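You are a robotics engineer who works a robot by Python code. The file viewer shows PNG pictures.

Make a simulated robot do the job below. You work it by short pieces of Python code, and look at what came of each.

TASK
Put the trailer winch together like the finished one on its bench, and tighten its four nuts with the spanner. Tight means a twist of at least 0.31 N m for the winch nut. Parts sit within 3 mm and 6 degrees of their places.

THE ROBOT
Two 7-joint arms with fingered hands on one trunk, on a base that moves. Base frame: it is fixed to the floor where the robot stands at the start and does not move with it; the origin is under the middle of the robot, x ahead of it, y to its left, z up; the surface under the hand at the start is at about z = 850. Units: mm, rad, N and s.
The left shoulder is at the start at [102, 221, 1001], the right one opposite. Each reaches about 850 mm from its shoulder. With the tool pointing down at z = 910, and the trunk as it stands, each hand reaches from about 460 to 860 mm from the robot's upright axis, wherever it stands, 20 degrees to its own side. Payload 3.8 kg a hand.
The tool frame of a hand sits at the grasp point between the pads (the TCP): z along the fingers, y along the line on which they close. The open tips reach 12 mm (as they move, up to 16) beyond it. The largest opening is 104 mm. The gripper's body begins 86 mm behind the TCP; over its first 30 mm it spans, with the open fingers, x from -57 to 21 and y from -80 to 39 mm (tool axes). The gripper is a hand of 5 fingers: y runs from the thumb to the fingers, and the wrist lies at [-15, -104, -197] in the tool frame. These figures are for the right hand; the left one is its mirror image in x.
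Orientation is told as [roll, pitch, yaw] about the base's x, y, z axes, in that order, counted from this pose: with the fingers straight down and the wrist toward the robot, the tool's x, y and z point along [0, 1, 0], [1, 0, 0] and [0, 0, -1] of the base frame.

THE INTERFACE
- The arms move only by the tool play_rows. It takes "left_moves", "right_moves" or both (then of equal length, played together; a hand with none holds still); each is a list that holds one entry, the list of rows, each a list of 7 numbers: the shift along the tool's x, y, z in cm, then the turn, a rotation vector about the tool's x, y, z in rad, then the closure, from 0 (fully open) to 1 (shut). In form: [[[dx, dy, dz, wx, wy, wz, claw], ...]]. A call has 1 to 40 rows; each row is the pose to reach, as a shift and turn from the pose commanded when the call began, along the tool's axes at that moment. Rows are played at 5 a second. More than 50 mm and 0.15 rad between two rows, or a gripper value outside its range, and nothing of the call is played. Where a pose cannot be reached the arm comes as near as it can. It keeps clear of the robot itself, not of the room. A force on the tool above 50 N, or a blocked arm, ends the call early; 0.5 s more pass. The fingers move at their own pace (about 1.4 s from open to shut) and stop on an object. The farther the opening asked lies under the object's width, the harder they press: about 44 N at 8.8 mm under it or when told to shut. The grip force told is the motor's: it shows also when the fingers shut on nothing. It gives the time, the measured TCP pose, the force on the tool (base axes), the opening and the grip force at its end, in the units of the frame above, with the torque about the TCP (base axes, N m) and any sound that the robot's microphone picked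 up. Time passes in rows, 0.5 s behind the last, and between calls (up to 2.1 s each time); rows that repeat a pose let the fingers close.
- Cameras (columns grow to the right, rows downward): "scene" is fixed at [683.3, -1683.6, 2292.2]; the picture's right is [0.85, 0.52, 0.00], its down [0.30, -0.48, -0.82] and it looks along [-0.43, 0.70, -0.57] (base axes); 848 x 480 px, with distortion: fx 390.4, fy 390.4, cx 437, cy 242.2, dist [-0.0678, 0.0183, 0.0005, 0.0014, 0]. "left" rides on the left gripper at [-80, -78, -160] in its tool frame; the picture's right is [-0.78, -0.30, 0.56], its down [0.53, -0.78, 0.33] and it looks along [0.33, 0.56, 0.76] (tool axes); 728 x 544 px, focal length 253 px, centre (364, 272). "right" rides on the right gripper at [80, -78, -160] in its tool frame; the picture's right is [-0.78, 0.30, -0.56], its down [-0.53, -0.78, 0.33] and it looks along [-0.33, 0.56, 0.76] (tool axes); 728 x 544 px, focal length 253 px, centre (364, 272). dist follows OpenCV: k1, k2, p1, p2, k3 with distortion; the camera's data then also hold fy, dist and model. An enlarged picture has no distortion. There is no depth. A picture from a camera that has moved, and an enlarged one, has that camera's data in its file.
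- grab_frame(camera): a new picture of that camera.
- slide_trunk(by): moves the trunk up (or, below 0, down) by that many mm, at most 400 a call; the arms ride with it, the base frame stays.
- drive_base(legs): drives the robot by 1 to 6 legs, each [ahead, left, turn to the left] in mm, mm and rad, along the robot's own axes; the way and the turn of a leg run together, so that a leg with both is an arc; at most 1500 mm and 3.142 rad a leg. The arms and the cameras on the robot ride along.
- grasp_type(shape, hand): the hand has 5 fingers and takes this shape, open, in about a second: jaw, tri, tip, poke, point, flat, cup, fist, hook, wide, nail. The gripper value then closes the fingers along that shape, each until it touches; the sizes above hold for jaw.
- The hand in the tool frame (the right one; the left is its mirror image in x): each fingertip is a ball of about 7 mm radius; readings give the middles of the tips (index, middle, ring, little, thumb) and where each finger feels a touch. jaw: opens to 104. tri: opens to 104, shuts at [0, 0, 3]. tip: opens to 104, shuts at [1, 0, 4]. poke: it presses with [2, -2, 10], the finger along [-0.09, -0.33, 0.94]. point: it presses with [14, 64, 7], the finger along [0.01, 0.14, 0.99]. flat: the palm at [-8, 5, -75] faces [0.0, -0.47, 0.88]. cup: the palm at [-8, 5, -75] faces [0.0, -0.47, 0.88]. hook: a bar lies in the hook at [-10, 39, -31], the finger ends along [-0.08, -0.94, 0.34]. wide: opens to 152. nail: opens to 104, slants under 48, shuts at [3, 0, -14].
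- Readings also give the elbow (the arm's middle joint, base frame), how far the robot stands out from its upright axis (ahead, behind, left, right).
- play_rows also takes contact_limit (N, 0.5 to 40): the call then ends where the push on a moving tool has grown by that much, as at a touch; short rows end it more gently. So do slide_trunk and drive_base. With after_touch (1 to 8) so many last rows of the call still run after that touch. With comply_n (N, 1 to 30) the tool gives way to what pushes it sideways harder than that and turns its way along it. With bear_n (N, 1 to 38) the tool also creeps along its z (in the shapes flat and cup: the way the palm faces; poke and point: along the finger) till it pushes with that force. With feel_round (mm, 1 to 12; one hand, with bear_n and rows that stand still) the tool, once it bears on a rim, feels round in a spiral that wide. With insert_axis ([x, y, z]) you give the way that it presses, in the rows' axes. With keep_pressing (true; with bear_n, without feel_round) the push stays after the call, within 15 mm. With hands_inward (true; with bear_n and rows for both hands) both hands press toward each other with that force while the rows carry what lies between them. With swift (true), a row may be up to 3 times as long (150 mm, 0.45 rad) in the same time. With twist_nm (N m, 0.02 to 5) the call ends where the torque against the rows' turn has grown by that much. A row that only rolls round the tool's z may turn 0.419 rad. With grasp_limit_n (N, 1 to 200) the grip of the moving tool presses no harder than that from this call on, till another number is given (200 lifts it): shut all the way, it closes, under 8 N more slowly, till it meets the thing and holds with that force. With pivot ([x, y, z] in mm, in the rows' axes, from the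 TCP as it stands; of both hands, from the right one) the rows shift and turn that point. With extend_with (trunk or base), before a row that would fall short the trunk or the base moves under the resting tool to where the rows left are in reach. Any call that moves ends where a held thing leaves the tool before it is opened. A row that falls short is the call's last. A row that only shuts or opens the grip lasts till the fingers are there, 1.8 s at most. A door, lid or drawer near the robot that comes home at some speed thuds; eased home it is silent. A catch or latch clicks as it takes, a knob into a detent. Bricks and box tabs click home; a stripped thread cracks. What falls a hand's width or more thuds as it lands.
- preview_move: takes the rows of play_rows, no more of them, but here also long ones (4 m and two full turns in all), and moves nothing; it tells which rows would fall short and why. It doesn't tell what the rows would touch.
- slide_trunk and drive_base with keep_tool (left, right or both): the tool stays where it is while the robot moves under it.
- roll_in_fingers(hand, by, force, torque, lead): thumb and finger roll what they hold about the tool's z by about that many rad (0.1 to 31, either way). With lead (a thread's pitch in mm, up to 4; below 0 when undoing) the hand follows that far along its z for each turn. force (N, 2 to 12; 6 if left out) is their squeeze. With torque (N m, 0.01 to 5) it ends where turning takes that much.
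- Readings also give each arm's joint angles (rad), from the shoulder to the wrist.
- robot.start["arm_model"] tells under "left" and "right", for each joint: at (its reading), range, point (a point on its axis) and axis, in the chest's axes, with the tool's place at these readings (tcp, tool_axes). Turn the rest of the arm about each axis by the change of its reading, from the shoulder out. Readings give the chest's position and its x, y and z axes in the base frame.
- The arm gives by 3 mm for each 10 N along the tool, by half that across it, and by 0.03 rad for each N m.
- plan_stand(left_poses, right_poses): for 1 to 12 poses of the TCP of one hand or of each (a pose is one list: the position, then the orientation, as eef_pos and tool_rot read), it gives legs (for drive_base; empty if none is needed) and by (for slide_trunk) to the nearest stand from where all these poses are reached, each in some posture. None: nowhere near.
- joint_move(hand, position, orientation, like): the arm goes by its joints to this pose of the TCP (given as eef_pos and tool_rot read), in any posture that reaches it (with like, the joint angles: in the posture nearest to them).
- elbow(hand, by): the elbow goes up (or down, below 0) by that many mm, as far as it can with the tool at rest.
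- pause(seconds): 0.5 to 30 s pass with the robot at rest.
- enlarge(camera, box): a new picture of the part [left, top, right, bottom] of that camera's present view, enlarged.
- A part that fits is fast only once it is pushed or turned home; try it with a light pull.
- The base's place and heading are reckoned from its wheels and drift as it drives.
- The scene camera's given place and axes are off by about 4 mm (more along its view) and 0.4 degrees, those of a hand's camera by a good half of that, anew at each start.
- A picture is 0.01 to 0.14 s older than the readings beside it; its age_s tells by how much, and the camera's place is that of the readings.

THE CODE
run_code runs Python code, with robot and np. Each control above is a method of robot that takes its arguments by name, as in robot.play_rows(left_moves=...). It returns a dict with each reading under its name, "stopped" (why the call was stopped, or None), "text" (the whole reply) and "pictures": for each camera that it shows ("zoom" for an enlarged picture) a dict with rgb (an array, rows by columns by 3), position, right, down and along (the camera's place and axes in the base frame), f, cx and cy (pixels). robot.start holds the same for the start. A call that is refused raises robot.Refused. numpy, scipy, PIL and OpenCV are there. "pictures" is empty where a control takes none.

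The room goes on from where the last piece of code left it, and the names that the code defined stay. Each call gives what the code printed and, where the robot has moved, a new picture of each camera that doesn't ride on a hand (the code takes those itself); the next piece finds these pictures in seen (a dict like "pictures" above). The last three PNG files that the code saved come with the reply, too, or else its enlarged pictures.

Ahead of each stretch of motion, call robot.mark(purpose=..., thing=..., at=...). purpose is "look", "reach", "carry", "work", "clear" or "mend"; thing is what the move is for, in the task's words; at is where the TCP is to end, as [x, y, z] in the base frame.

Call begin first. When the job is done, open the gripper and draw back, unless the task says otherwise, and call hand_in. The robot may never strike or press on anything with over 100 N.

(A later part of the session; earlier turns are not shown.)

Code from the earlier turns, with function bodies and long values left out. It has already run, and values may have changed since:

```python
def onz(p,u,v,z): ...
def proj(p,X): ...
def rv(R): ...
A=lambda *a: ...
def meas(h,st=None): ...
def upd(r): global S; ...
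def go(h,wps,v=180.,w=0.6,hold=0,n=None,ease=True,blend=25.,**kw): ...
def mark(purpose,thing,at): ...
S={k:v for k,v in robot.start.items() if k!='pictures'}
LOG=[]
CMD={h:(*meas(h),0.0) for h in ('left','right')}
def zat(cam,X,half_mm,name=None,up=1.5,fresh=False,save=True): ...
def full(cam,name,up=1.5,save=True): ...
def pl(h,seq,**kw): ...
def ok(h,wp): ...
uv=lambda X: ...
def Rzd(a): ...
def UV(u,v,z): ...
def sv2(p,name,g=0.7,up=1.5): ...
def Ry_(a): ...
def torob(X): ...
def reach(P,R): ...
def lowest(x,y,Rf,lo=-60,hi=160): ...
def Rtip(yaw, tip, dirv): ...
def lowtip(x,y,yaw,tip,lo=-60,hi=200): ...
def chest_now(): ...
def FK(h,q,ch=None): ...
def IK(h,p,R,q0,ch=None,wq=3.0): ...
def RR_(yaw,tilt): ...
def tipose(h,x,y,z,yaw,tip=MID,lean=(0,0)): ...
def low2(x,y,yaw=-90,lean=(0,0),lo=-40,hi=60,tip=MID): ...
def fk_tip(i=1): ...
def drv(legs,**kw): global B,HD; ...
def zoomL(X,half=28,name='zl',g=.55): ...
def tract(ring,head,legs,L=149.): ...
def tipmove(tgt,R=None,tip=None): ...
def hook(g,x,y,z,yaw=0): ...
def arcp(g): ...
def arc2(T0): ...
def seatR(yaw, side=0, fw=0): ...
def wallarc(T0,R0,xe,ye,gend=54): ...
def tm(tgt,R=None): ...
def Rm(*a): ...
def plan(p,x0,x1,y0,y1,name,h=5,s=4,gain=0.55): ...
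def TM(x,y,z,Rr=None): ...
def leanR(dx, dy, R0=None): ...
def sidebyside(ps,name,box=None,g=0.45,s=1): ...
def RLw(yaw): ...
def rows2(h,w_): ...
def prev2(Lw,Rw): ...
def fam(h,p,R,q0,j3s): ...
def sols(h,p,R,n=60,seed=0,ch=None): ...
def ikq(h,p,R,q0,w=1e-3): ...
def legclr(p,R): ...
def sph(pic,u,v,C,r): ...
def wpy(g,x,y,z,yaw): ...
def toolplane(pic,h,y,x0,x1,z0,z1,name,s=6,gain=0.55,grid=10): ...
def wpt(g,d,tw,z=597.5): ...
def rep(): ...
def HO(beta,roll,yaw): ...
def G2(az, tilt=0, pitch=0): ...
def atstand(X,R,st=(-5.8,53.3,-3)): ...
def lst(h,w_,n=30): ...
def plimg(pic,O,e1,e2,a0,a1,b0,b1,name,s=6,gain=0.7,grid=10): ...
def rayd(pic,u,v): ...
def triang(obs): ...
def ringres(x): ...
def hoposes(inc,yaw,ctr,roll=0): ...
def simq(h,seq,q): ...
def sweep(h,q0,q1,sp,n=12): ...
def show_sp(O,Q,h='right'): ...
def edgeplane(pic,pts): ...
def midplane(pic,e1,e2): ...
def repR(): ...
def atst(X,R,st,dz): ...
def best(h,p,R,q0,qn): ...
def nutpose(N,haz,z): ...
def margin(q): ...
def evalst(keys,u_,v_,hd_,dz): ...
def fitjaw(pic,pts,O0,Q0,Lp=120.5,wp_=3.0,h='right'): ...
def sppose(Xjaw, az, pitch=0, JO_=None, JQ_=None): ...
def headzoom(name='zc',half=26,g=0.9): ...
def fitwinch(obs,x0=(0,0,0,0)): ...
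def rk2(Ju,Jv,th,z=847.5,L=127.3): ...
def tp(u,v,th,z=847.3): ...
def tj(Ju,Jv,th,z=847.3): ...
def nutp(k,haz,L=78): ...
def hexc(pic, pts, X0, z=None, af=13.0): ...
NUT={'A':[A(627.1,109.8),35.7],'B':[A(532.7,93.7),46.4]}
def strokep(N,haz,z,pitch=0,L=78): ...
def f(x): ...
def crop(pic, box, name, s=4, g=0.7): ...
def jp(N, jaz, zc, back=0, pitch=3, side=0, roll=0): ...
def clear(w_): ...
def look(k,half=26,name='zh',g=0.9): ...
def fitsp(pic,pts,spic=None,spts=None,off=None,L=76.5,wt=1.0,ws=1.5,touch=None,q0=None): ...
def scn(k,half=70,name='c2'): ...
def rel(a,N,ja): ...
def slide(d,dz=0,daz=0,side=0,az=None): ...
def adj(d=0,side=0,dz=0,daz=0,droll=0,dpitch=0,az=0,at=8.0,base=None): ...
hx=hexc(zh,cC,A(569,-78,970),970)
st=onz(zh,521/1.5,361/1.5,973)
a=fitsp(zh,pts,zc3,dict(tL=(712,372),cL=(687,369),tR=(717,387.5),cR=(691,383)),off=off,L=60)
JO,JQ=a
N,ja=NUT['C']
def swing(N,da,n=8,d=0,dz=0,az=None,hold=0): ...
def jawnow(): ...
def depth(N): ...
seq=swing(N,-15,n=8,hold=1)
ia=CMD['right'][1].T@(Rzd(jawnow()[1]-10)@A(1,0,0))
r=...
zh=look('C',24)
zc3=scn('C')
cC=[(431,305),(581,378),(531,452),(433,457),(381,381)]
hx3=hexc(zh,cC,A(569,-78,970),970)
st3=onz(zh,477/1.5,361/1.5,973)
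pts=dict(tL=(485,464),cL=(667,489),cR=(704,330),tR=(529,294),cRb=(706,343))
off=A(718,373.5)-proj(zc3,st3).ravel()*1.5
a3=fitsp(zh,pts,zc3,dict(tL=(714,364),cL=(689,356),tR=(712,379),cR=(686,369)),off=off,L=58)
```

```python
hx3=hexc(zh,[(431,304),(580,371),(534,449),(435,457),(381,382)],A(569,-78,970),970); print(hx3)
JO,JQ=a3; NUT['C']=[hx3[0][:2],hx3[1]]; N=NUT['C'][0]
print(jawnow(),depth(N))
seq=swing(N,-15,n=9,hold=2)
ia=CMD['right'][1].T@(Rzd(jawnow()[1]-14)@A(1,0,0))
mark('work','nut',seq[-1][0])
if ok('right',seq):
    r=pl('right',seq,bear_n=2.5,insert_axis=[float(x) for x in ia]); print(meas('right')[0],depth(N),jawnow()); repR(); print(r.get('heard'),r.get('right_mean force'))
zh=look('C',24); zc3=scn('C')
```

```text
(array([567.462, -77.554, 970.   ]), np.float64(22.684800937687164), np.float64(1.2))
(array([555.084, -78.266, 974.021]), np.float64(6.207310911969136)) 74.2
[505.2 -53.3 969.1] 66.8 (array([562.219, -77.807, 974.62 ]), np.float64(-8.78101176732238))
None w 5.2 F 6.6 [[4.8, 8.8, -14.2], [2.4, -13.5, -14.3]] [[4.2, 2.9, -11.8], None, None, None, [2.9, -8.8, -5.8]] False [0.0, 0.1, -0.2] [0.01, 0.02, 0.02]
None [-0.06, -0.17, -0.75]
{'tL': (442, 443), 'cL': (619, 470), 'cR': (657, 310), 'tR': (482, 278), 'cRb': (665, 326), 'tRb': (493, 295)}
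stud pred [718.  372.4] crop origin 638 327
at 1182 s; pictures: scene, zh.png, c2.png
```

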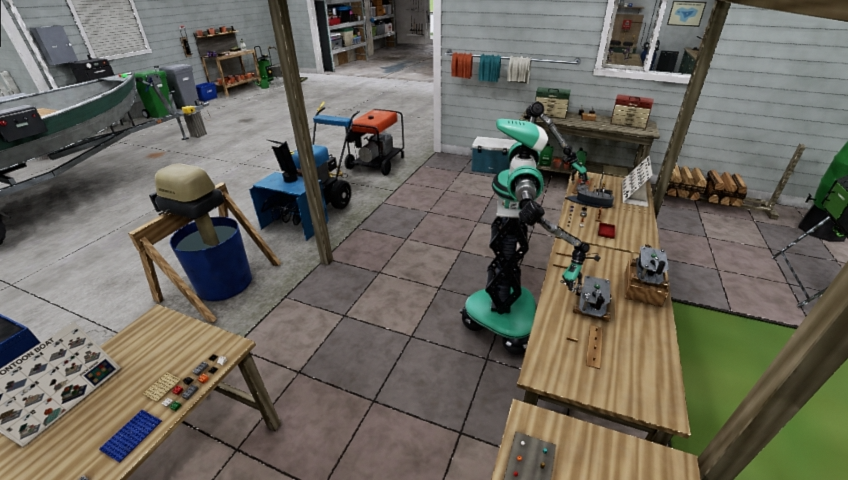

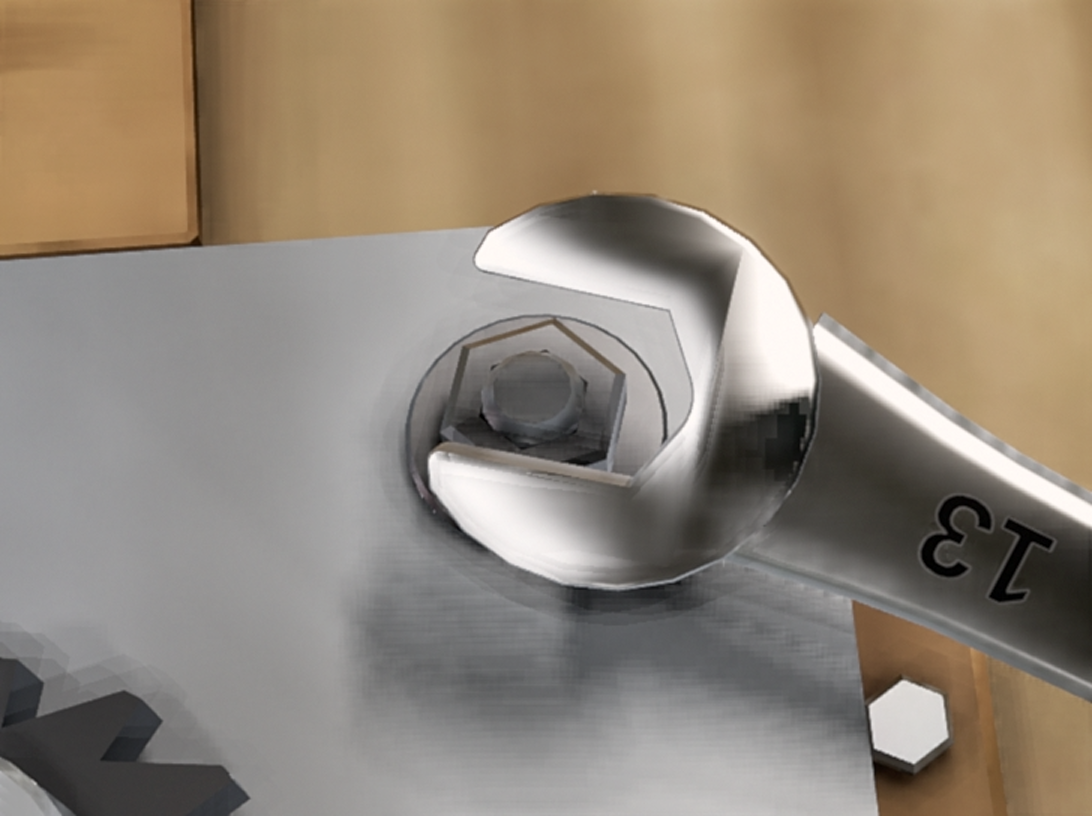

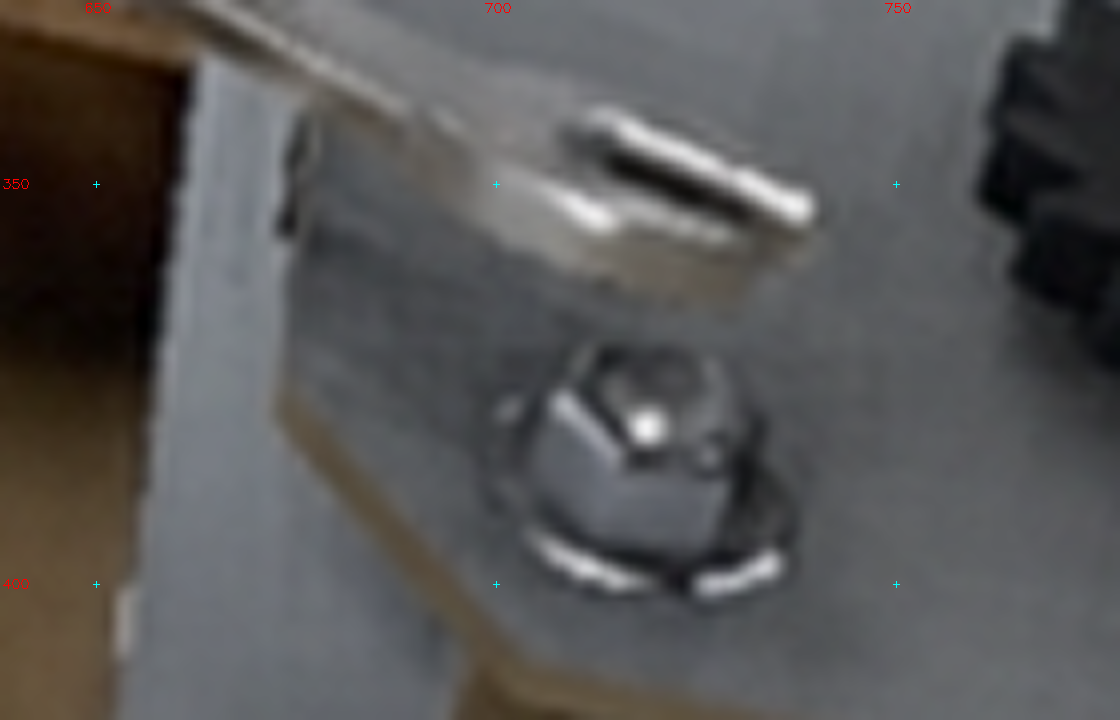

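```python
crop(zh,(380,180,840,600),'c1',s=2.5,g=0.7)
hx4=hexc(zh,[(555,319),(627,374),(441,432),(464,347)],A(569,-78,970),970); st4=onz(zh,530/1.5,387/1.5,973); print(hx4,st4)
pts=dict(tL=(433,457),cL=(631,487),cR=(669,310),tR=(476,268),cLb=(632,478),tLb=(440,445))
off=A(718,372.5)-proj(zc3,st4).ravel()*1.5
a4=fitsp(zh,pts,zc3,dict(tL=(740,353),cL=(712,342),tR=(731,357)),off=off,L=58)
rel(a4,hx4[0],-8)
p,R=meas('right')[:2]; zc4=zat('scene',p+R@A(3,-2,-10),60,'zc4',save=False); crop(zc4,(400,200,900,520),'c2',s=2.4,g=0.8)
zf=zat('right',p+R@A(3,-2,-10),22,'zf',save=False); sv2(zf,'zf',0.6)
```

```text
(array([566.429, -77.15 , 970.   ]), np.float64(23.390600370551716), np.float64(1.1)) [566.744 -77.506 973.   ]
res [ 1.4 -2.3 -2.2 -0.  -1.5  0.2 -2.  -0.3 -0.5  1.4  2.5  0.9 -5.2 -2.   1.2 -0.3 -1.1 -0.5  2.6  1.4  0.1 -0.9  2.1] off [19.7 -7.4]
jaw in tool [61.8 -5.1  0.4] droop 9.3 yaw -1.1 roll -29.2
world jaw [561.2 -73.1 986.8] jaw az -8.1  jaw pitch(down) -1.5  jaw roll(left up) -22.6
tL [  4.1   9.6 984.4] tLb [  4.2   7.9 980.3] tR [  4.4  -3.2 989.7] tRb [  4.5  -4.9 985.6] cL [ -9.6   9.5 984.1] cR [ -9.7  -3.  989.3]
at 1182 s; pictures: c1.png, c2.png, zf.png
```

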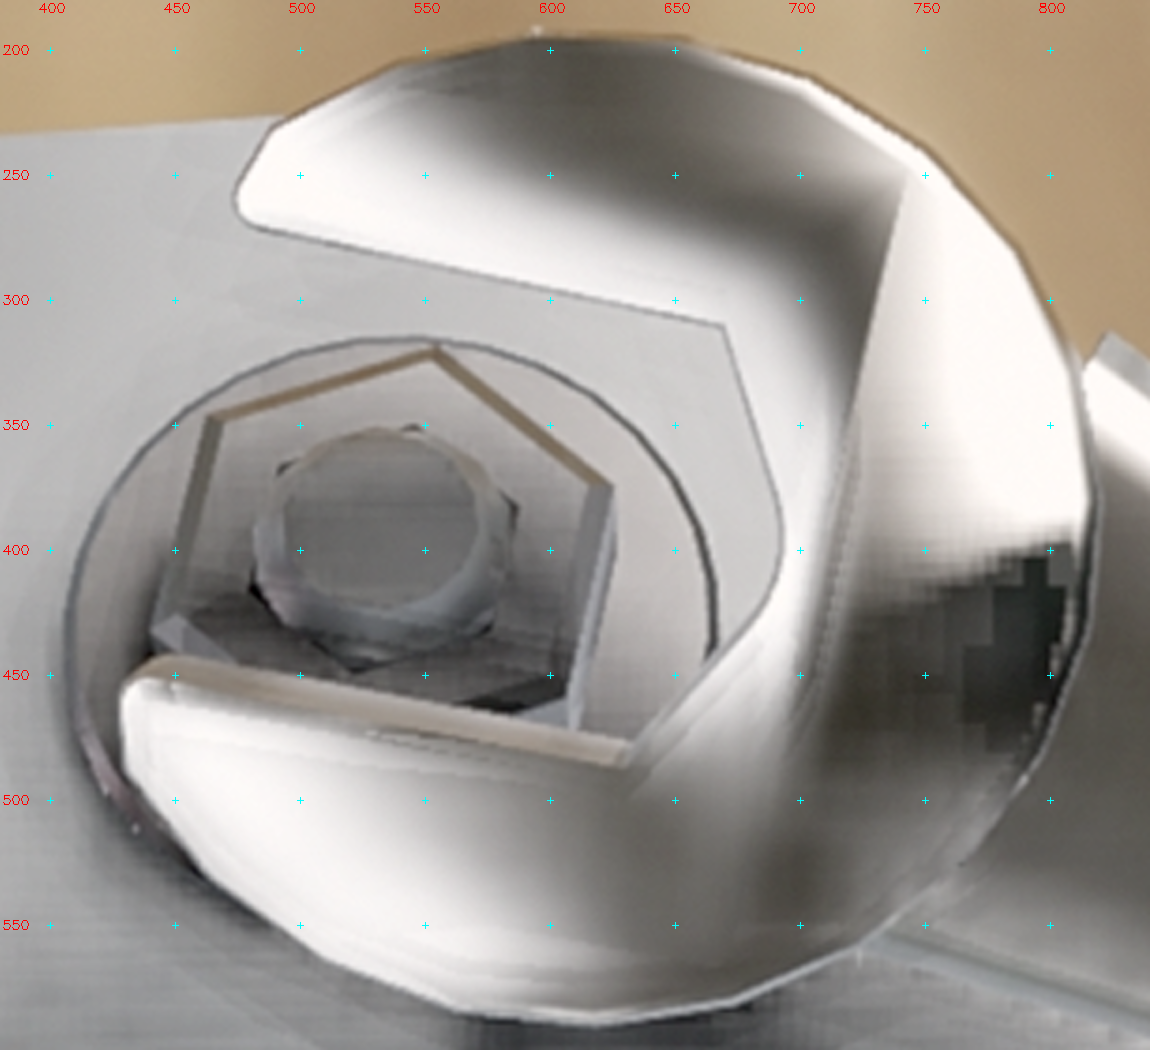

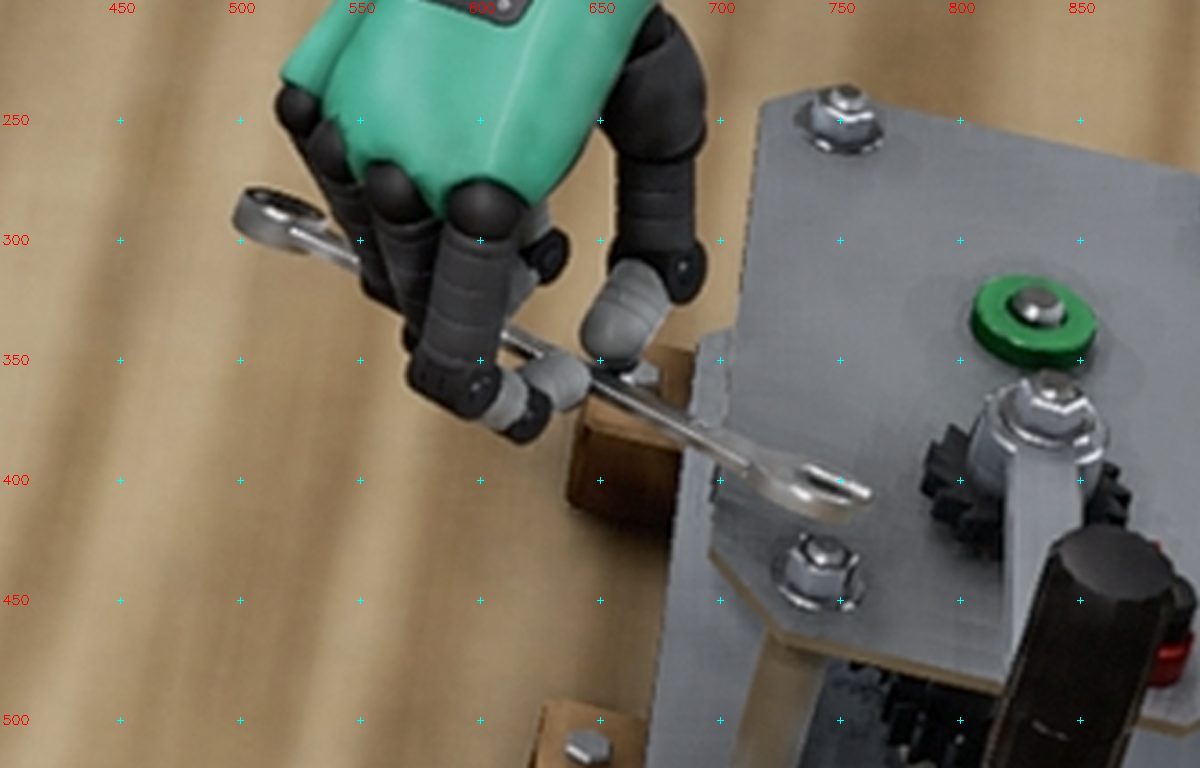

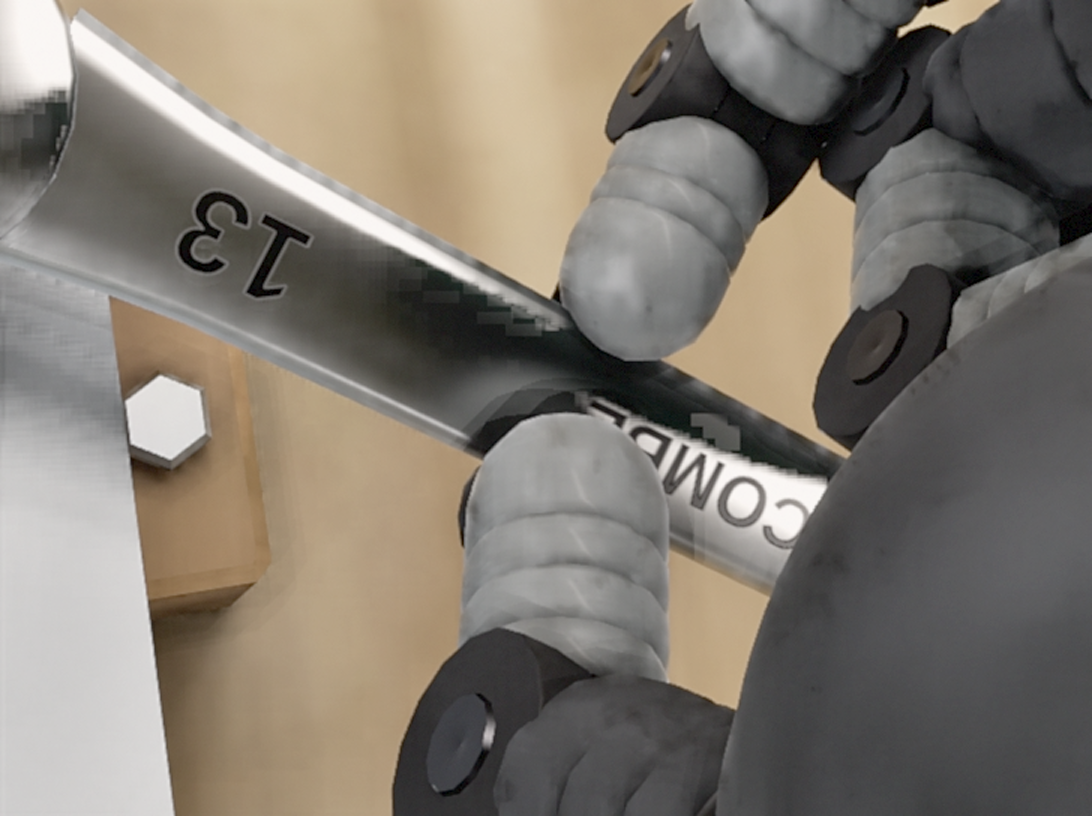

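```python
JO,JQ=a4; NUT['C']=[A(566.6,-77.3),23.4]; N=NUT['C'][0]; jb=23.4-30
w1=jp(N,jb,982,back=14.5,pitch=1,roll=-13); w2=jp(N,jb,967,back=15,pitch=5,roll=-5)
wp=[w1,w2]; print(CMD['right'][0],[w_[0].round(1) for w_ in wp],np.degrees(rv(w2[1]@G2(-21,90).T)))
mark('mend','nut',w2[0])
if ok('right',wp):
    r=go('right',wp,v=25,w=0.3,blend=4,contact_limit=3); print(meas('right')[0]); repR()
zh=look('C',24); zc3=scn('C')
```

```text
[504.35 -53.75 968.4 ] [array([495.4, -54. , 971.8]), array([494.7, -52.5, 963.1])] [ 19.803 -13.584  -4.228]
[495.4 -53.6 962.8]
None w 4.6 F 5.9 [[4.4, 7.9, -13.2], [2.6, -12.5, -14.2]] [[2.6, 4.0, -11.3], None, None, None, [1.1, -8.4, -5.8]] False [0.4, -0.1, -1.4] [0.01, 0.0, -0.01]
{'tL': (504, 483), 'cL': (693, 518), 'cR': (733, 342), 'tR': (540, 299), 'cRb': (735, 341), 'tRb': (548, 299)}
stud pred [716.6 371.6] crop origin 636 326
at 1185 s; pictures: scene, zh.png, c2.png
```

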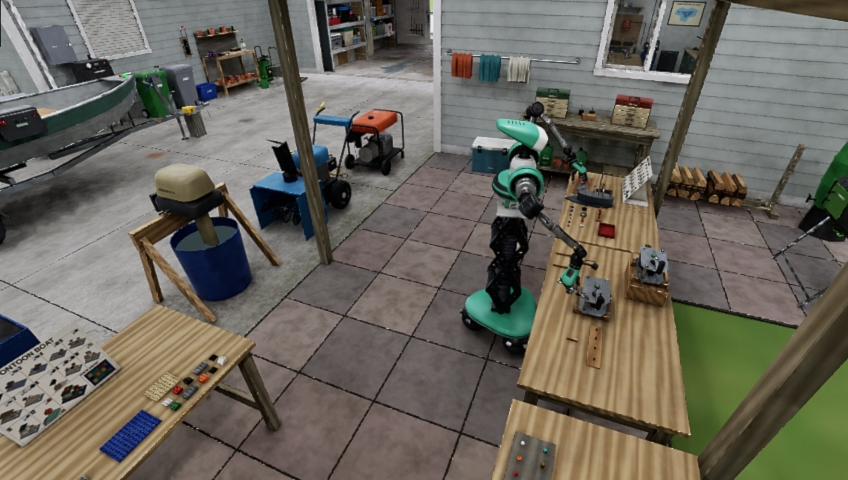

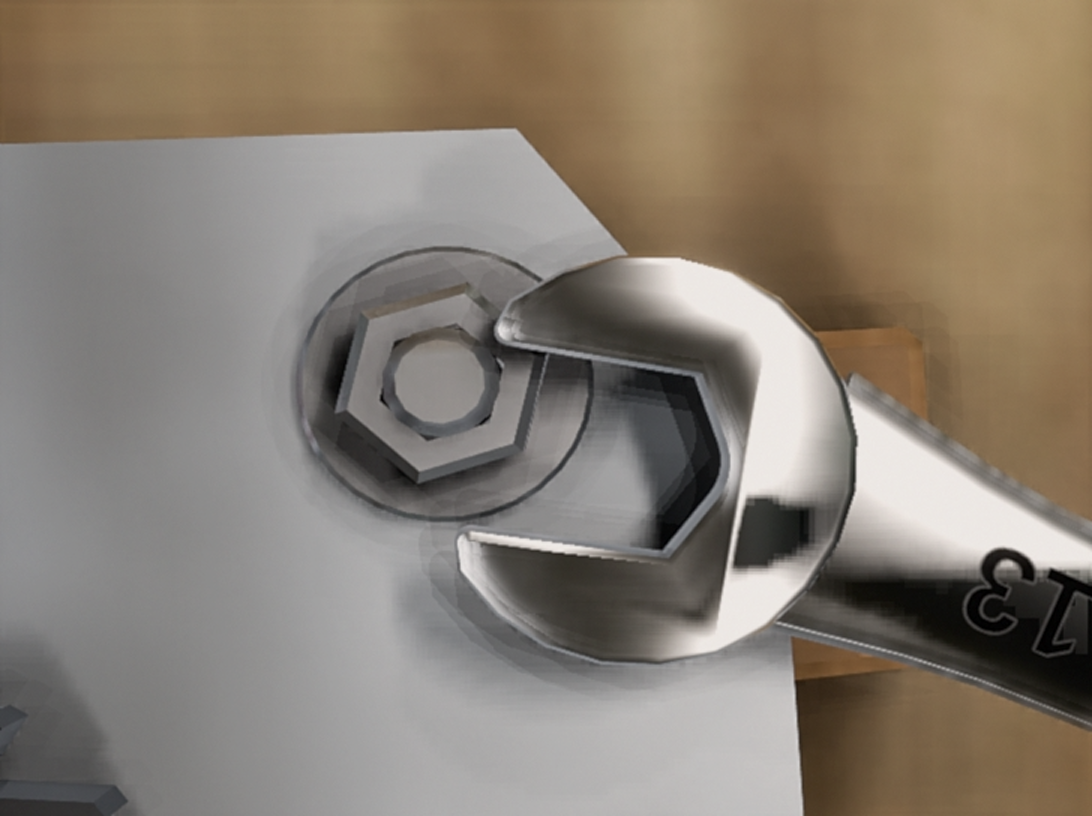

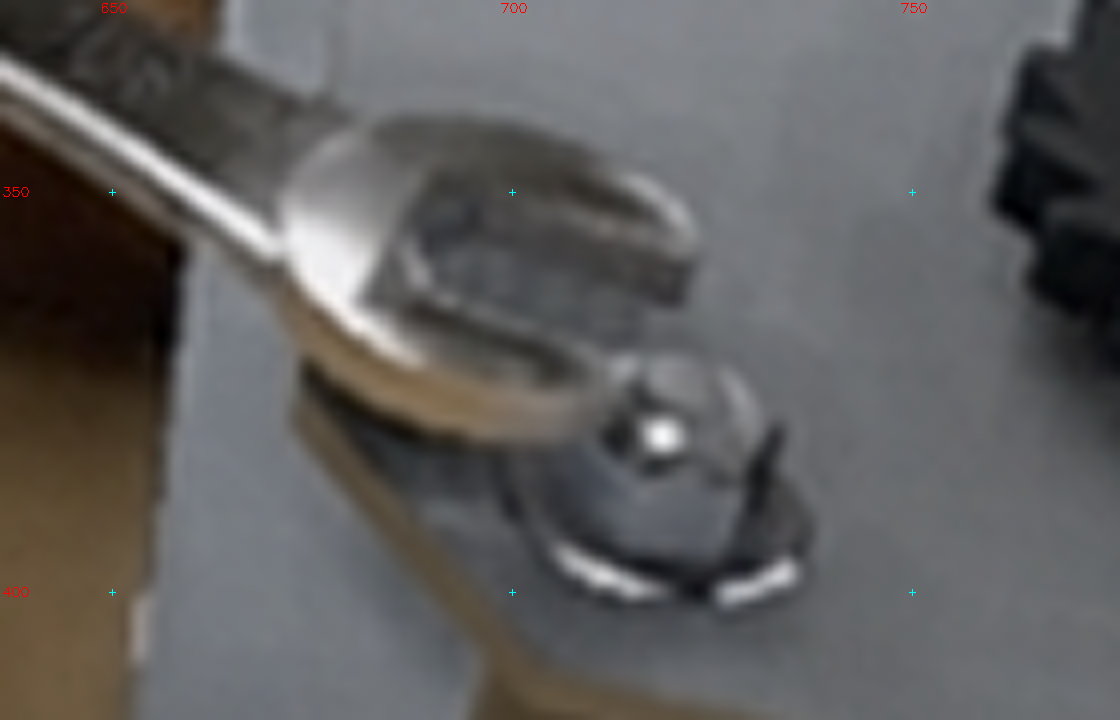

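```python
hx5=hexc(zh,[(470,283),(361,311),(335,411),(418,483),(528,452)],A(567,-77,970),970); st5=onz(zh,442/1.5,377/1.5,973); print(hx5,st5)
pts=dict(tL=(461,532),cL=(667,559),cR=(701,374),tR=(497,337),cLb=(661,551),cRb=(694,378))
off=A(720,372.5)-proj(zc3,st5).ravel()*1.5
a5=fitsp(zh,pts,zc3,dict(tL=(723,358),cL=(696,347),tR=(712,372),cR=(688,361)),off=off,L=58)
rel(a5,hx5[0],jb)
```

```text
(array([567.858, -77.547, 970.   ]), np.float64(23.073352113848927), np.float64(3.0)) [567.924 -77.822 973.   ]
res [ 1.5 -0.6 -1.1 -0.6 -1.1 -0.1 -0.4 -0.1  0.5  2.2  0.6 -1.1 -3.7 -1.2  0.7  1.5  1.9 -1.   1.   0.7  0.1  0.  -1.  -2.6 -0.1] off [18.9 -8.9]
jaw in tool [ 62.9 -10.6  -3.1] droop 6.7 yaw -4.7 roll -22.0
world jaw [554.9 -73.4 974.8] jaw az -4.1  jaw pitch(down) -0.4  jaw roll(left up) 0.8
tL [ -3.9  10.  975. ] tLb [ -3.8  10.  970.6] tR [ -2.9  -3.8 974.8] tRb [ -2.8  -3.8 970.4] cL [-17.6   9.2 974.9] cR [-16.9  -4.3 974.7]
at 1185 s; pictures: none, as the robot has not moved
```

```python
JO,JQ=a5; NUT['C']=[hx5[0][:2],23.3]; N=NUT['C'][0]; jb=23.3-30
dl=CMD['right'][0]-meas('right')[0]; print(dl)
w1=adj(-3.5,-2.0,0.3,daz=-1,az=jb); w2=adj(-3.0,-2.6,-6.0,daz=-2.2,dpitch=5,az=jb)
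wp=[w1,w2]
if ok('right',wp):
    r=go('right',wp,v=10,w=0.15,blend=1,contact_limit=3,ease=False); print(meas('right')[0]); repR()
zh=look('C',24); zc3=scn('C')
```

```text
[-0.679  1.076  0.32 ]
[491.6 -52.3 962.7]
None w 4.6 F 6.8 [[4.4, 7.9, -13.2], [2.6, -12.5, -14.2]] [[2.6, 4.7, -11.6], None, None, None, [0.4, -9.0, -5.3]] False [-0.1, -0.2, 0.0] [-0.01, -0.01, -0.01]
{'tL': (526, 512), 'cL': (729, 539), 'cR': (763, 353), 'tR': (558, 316), 'cRb': (760, 355), 'tRb': (560, 319)}
stud pred [714.9 372.8] crop origin 634 327
at 1186 s; pictures: scene, zh.png, c2.png
```

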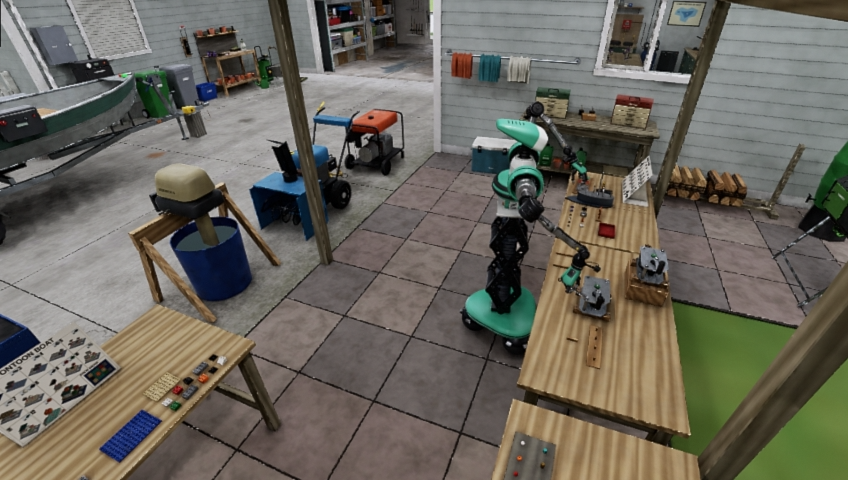

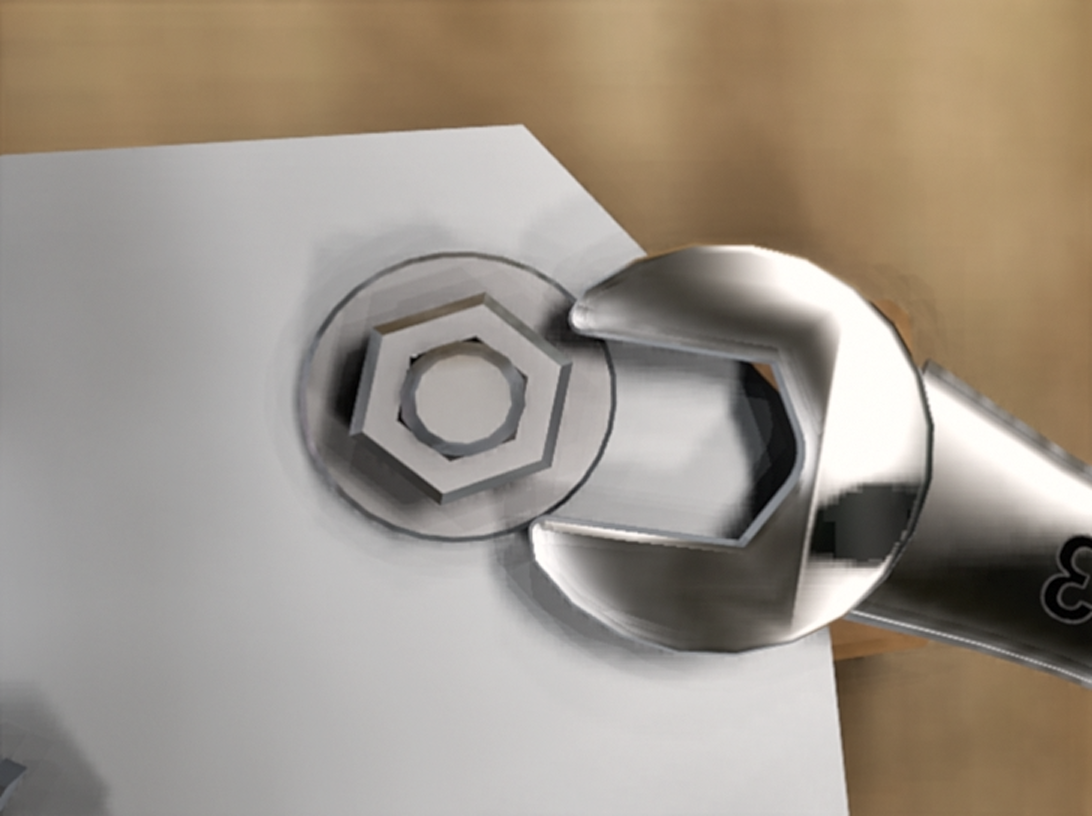

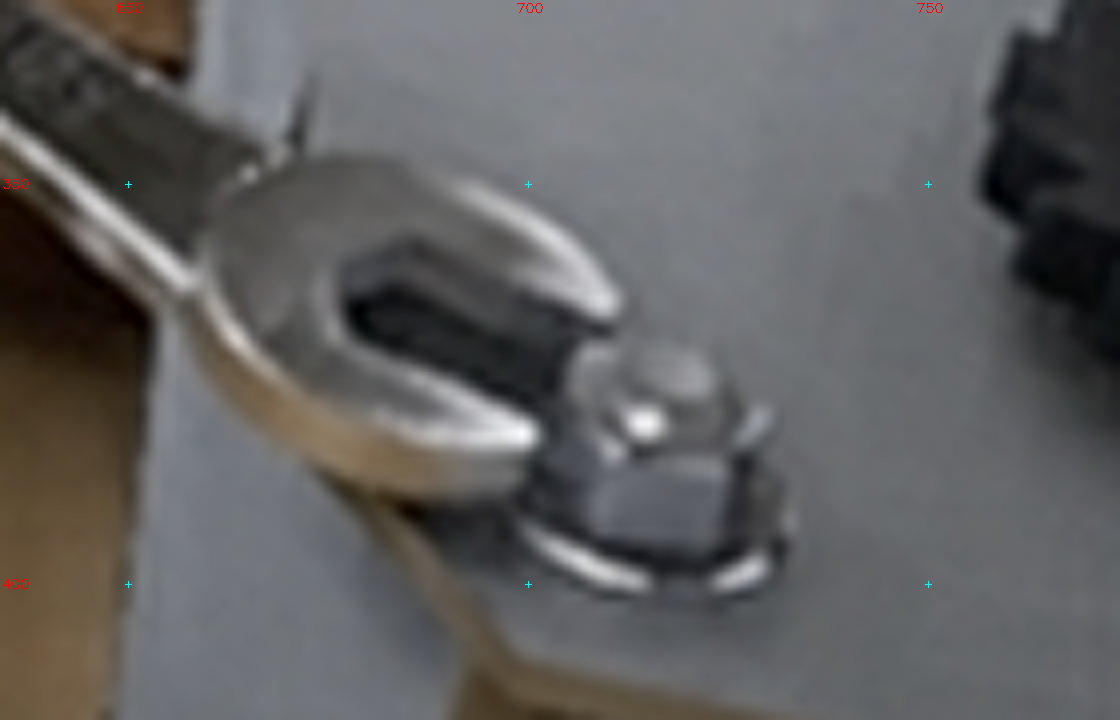

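```python
hx5=hexc(zh,[(486,292),(372,326),(350,434),(442,504),(553,468),(573,364)],A(567,-77,970),970); st5=onz(zh,462/1.5,397/1.5,973); print(hx5,st5)
pts=dict(tL=(535,521),cL=(744,547),cR=(781,359),tR=(571,325),cLb=(738,541),cRb=(773,363))
off=A(718,373.5)-proj(zc3,st5).ravel()*1.5
a5=fitsp(zh,pts,zc3,dict(tL=(712,366),cL=(687,357),tR=(702,380),cR=(677,369)),off=off,L=58)
rel(a5,hx5[0],jb)
JO,JQ=a5; N=hx5[0][:2]; NUT['C'][0]=N
J,jz=jawnow(); e=Rzd(-jb)@(J-A(*N,0)); print('jaw rel',e,jz-jb)
et=Rzd(-jb)@(meas('right')[0]+meas('right')[1]@(JO+JQ@A(8,0,0))-A(*N,0))
pm=meas('right')[0]
kw=dict(daz=jb-jz,az=jb)
wp=[adj(2,-et[1],0,**kw),adj(-e[0]-0.5,-et[1],-0.5,**kw)]
if ok('right',wp):
    r=go('right',wp,v=9,w=0.15,blend=1,contact_limit=3,ease=False); print(meas('right')[0]-pm); repR()
zh=look('C',24); zc3=scn('C')
```

```text
(array([566.133, -76.182, 970.   ]), np.float64(23.056330652335156), np.float64(2.4)) [566.277 -76.269 973.   ]
res [ 2.3 -0.3 -0.5 -0.2 -2.2  0.6  0.1 -0.8  0.5  1.1 -0.6 -0.9 -2.5  0.7 -0.2 -2.1  0.3  0.3  1.7 -0.5  0.3  0.7 -0.7 -2.5  0.9] off [23.1 -5.1]
jaw in tool [ 61.9 -10.7  -3.6] droop 5.4 yaw -5.3 roll -22.3
world jaw [550.2 -73.8 969.8] jaw az -6.1  jaw pitch(down) 3.2  jaw roll(left up) 0.4
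tL [ -6.4   7.5 969.3] tLb [ -6.6   7.5 964.9] tR [ -5.8  -6.3 969.2] tRb [ -6.1  -6.3 964.8] cL [-20.    7.2 970.1] cR [-19.9  -6.3 970. ] 
jaw rel [-16.055   0.486 969.84 ] 0.5985182345451063
[ 3.9 -1.   0.8]
stopped in row 5 (right hand): the held thing left the tool; the commanded pose is now the measured one w 0.0 F 6.0 [[4.2, 4.9, -14.2], [2.7, -6.8, -17.0]] no touch False [0.3, 0.7, 0.3] [-0.01, 0.01, -0.02]
{'tL': (494, 490), 'cL': (698, 517), 'cR': (732, 330), 'tR': (526, 293), 'cRb': (727, 331), 'tRb': (526, 295)}
stud pred [716.2 378.7] crop origin 636 333
at 1187 s; pictures: scene, zh.png, c2.png
```

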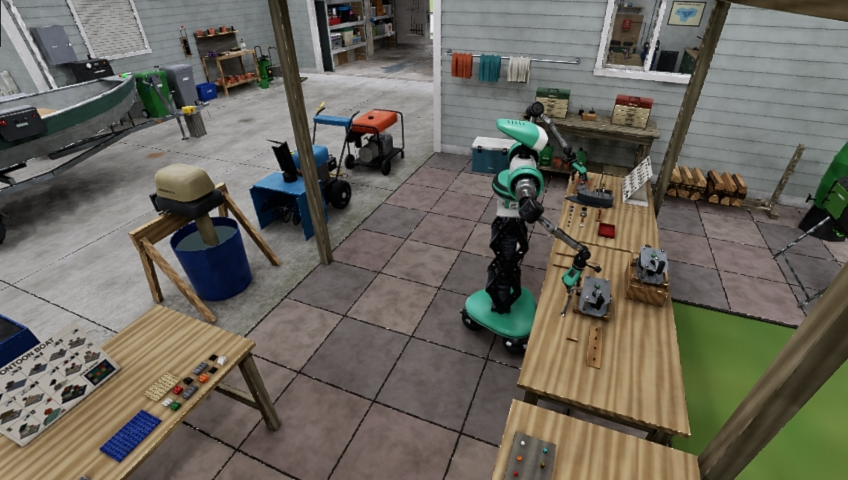

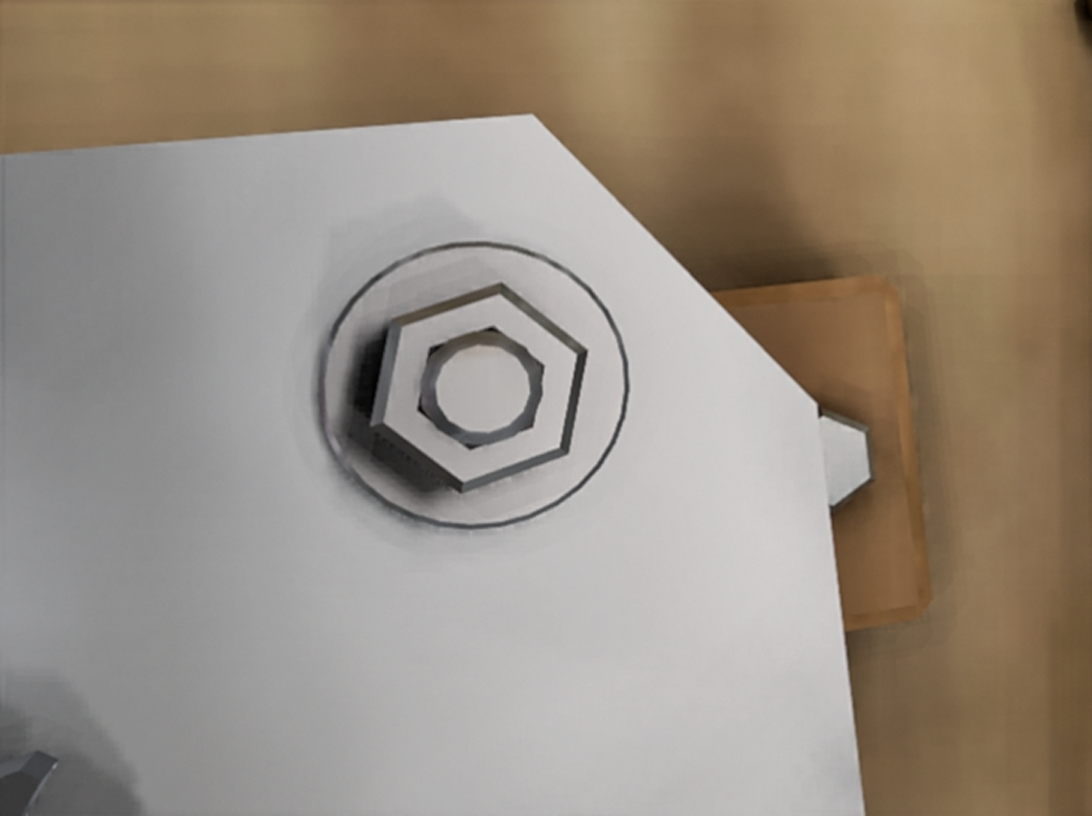

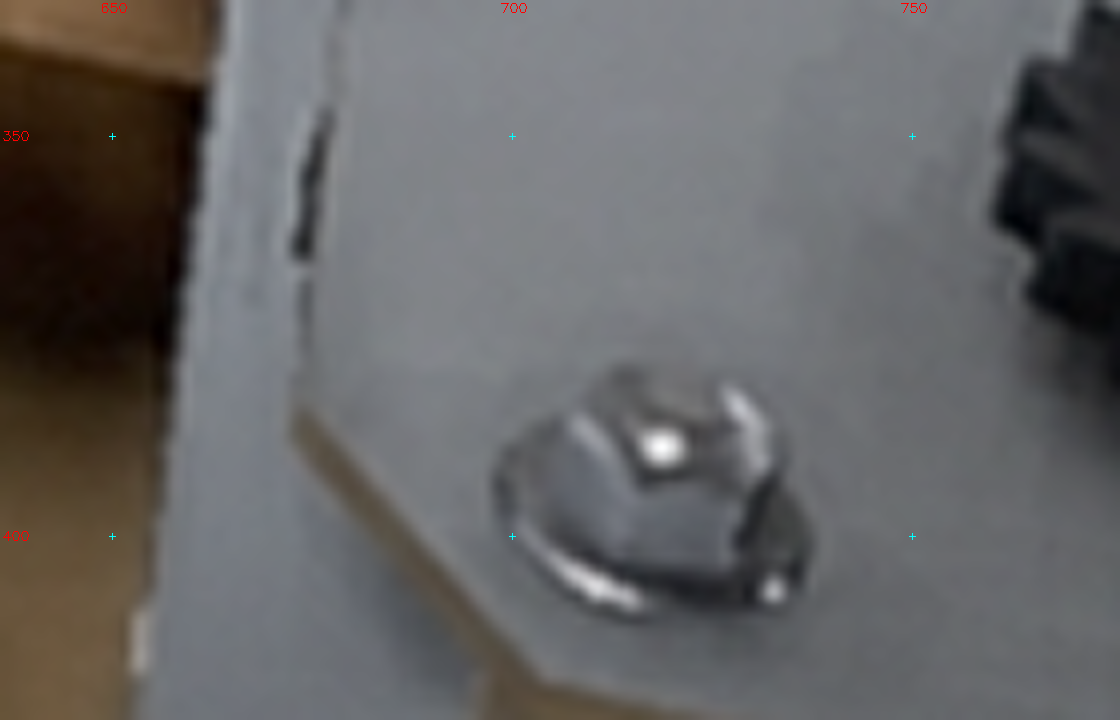

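```python
print(LOG[-1]['text'][-300:], LOG[-1].get('heard'))
zs=zat('scene',UV(450,-170,852),130,'zs')
pr=full('right','r')
zr=zat('right',UV(430,-170,852),110,'zr')
```

```text
heading: [3.5, 379.8, 0.376]
stands out: [444.0, 370.0, 460.0, 649.0]
chest position: [-23.8, 372.4, 1349.9]
chest axes: [[0.9283, 0.3718, -0.0045], [-0.3718, 0.9283, 0.0], [0.0042, 0.0017, 1.0]]
stopped in row 5 (right hand): the held thing left the tool; the commanded pose is now the measured one None
at 1187 s; pictures: zs.png, r.png, zr.png
```

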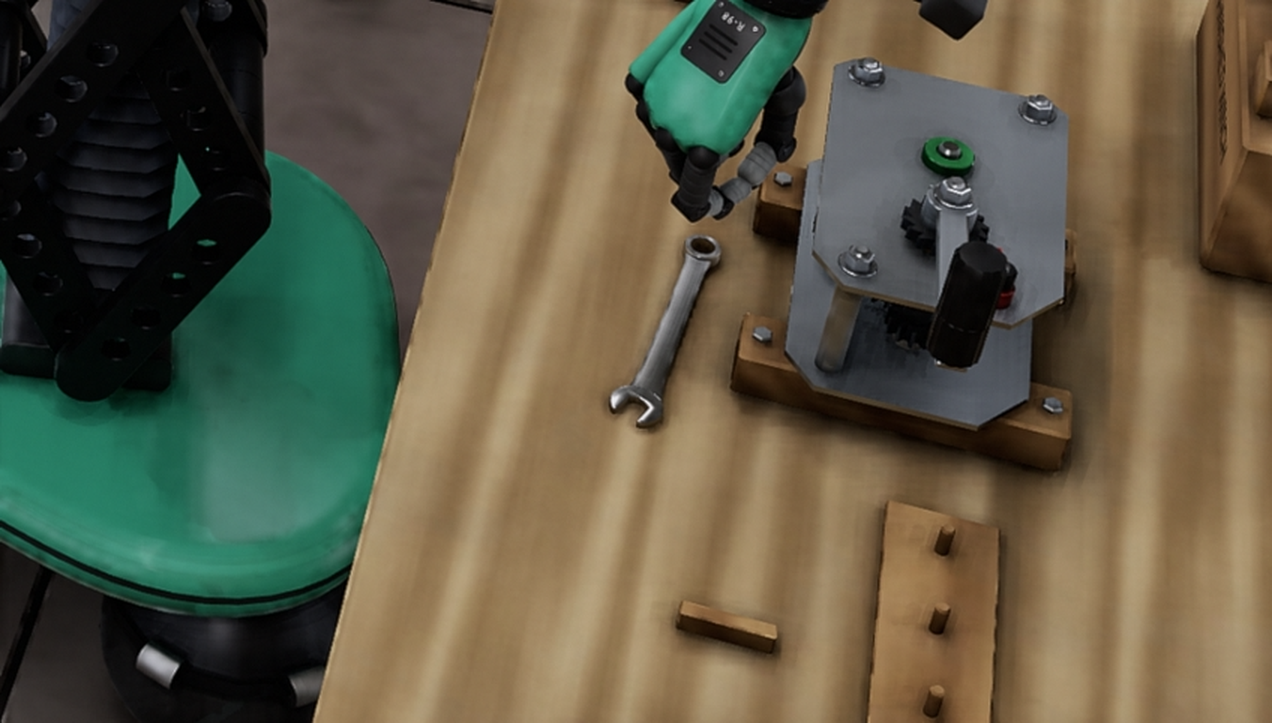

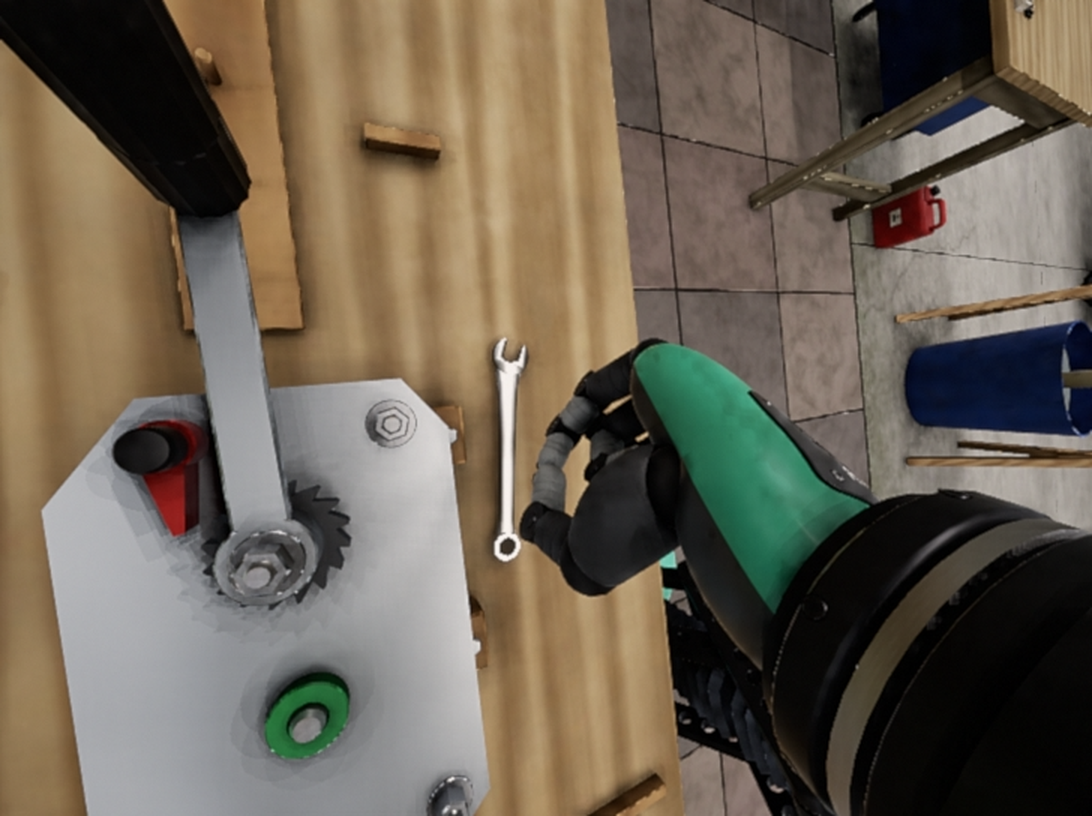

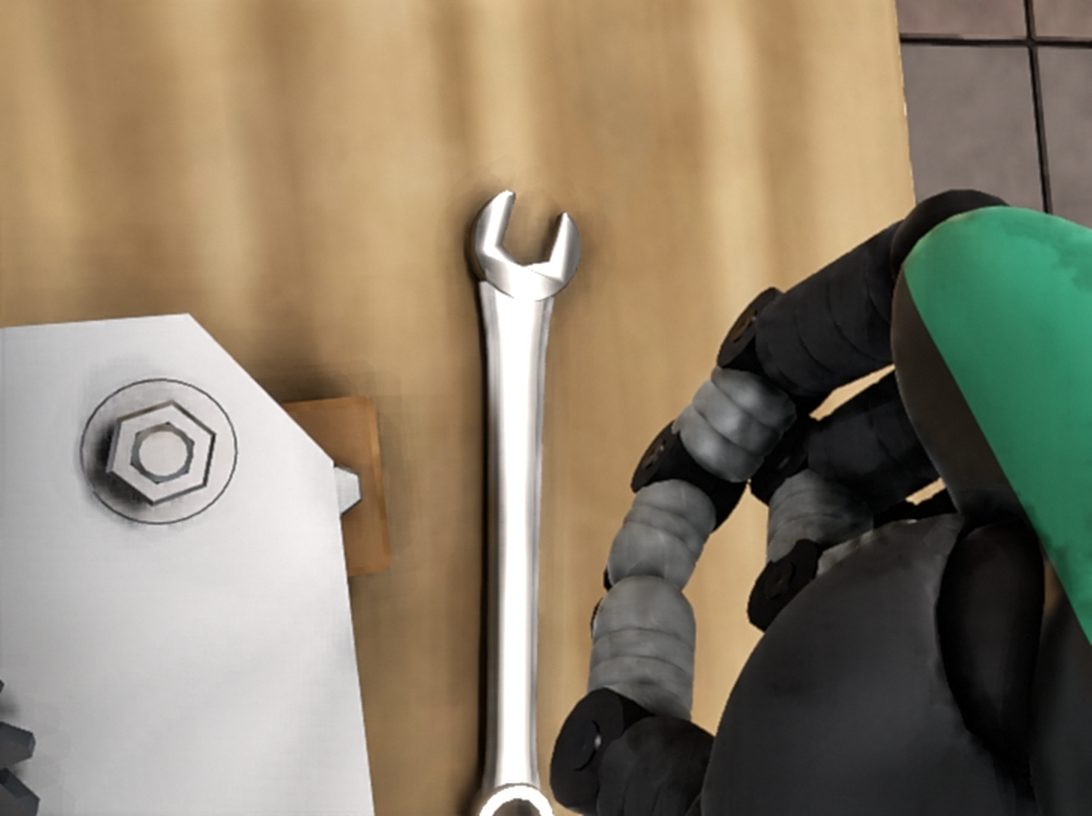

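```python
Xr=onz(pr,507/1.5,546/1.5,857); Xj=onz(pr,510/1.5,354/1.5,855.5); print(uv(Xr),uv(Xj),np.linalg.norm(Xr-Xj))
zr=zat('right',Xr,14,'zr',save=False); sv2(zr,'zr',1.3)
zw=zat('right',A(603,-32,1001),16,'zw')
zj=zat('right',Xj,14,'zj',save=False); sv2(zj,'zj',1.3)
```

```text
[469.073 -66.416] [ 448.009 -214.983] 150.060024811024
at 1187 s; pictures: zr.png, zw.png, zj.png
```

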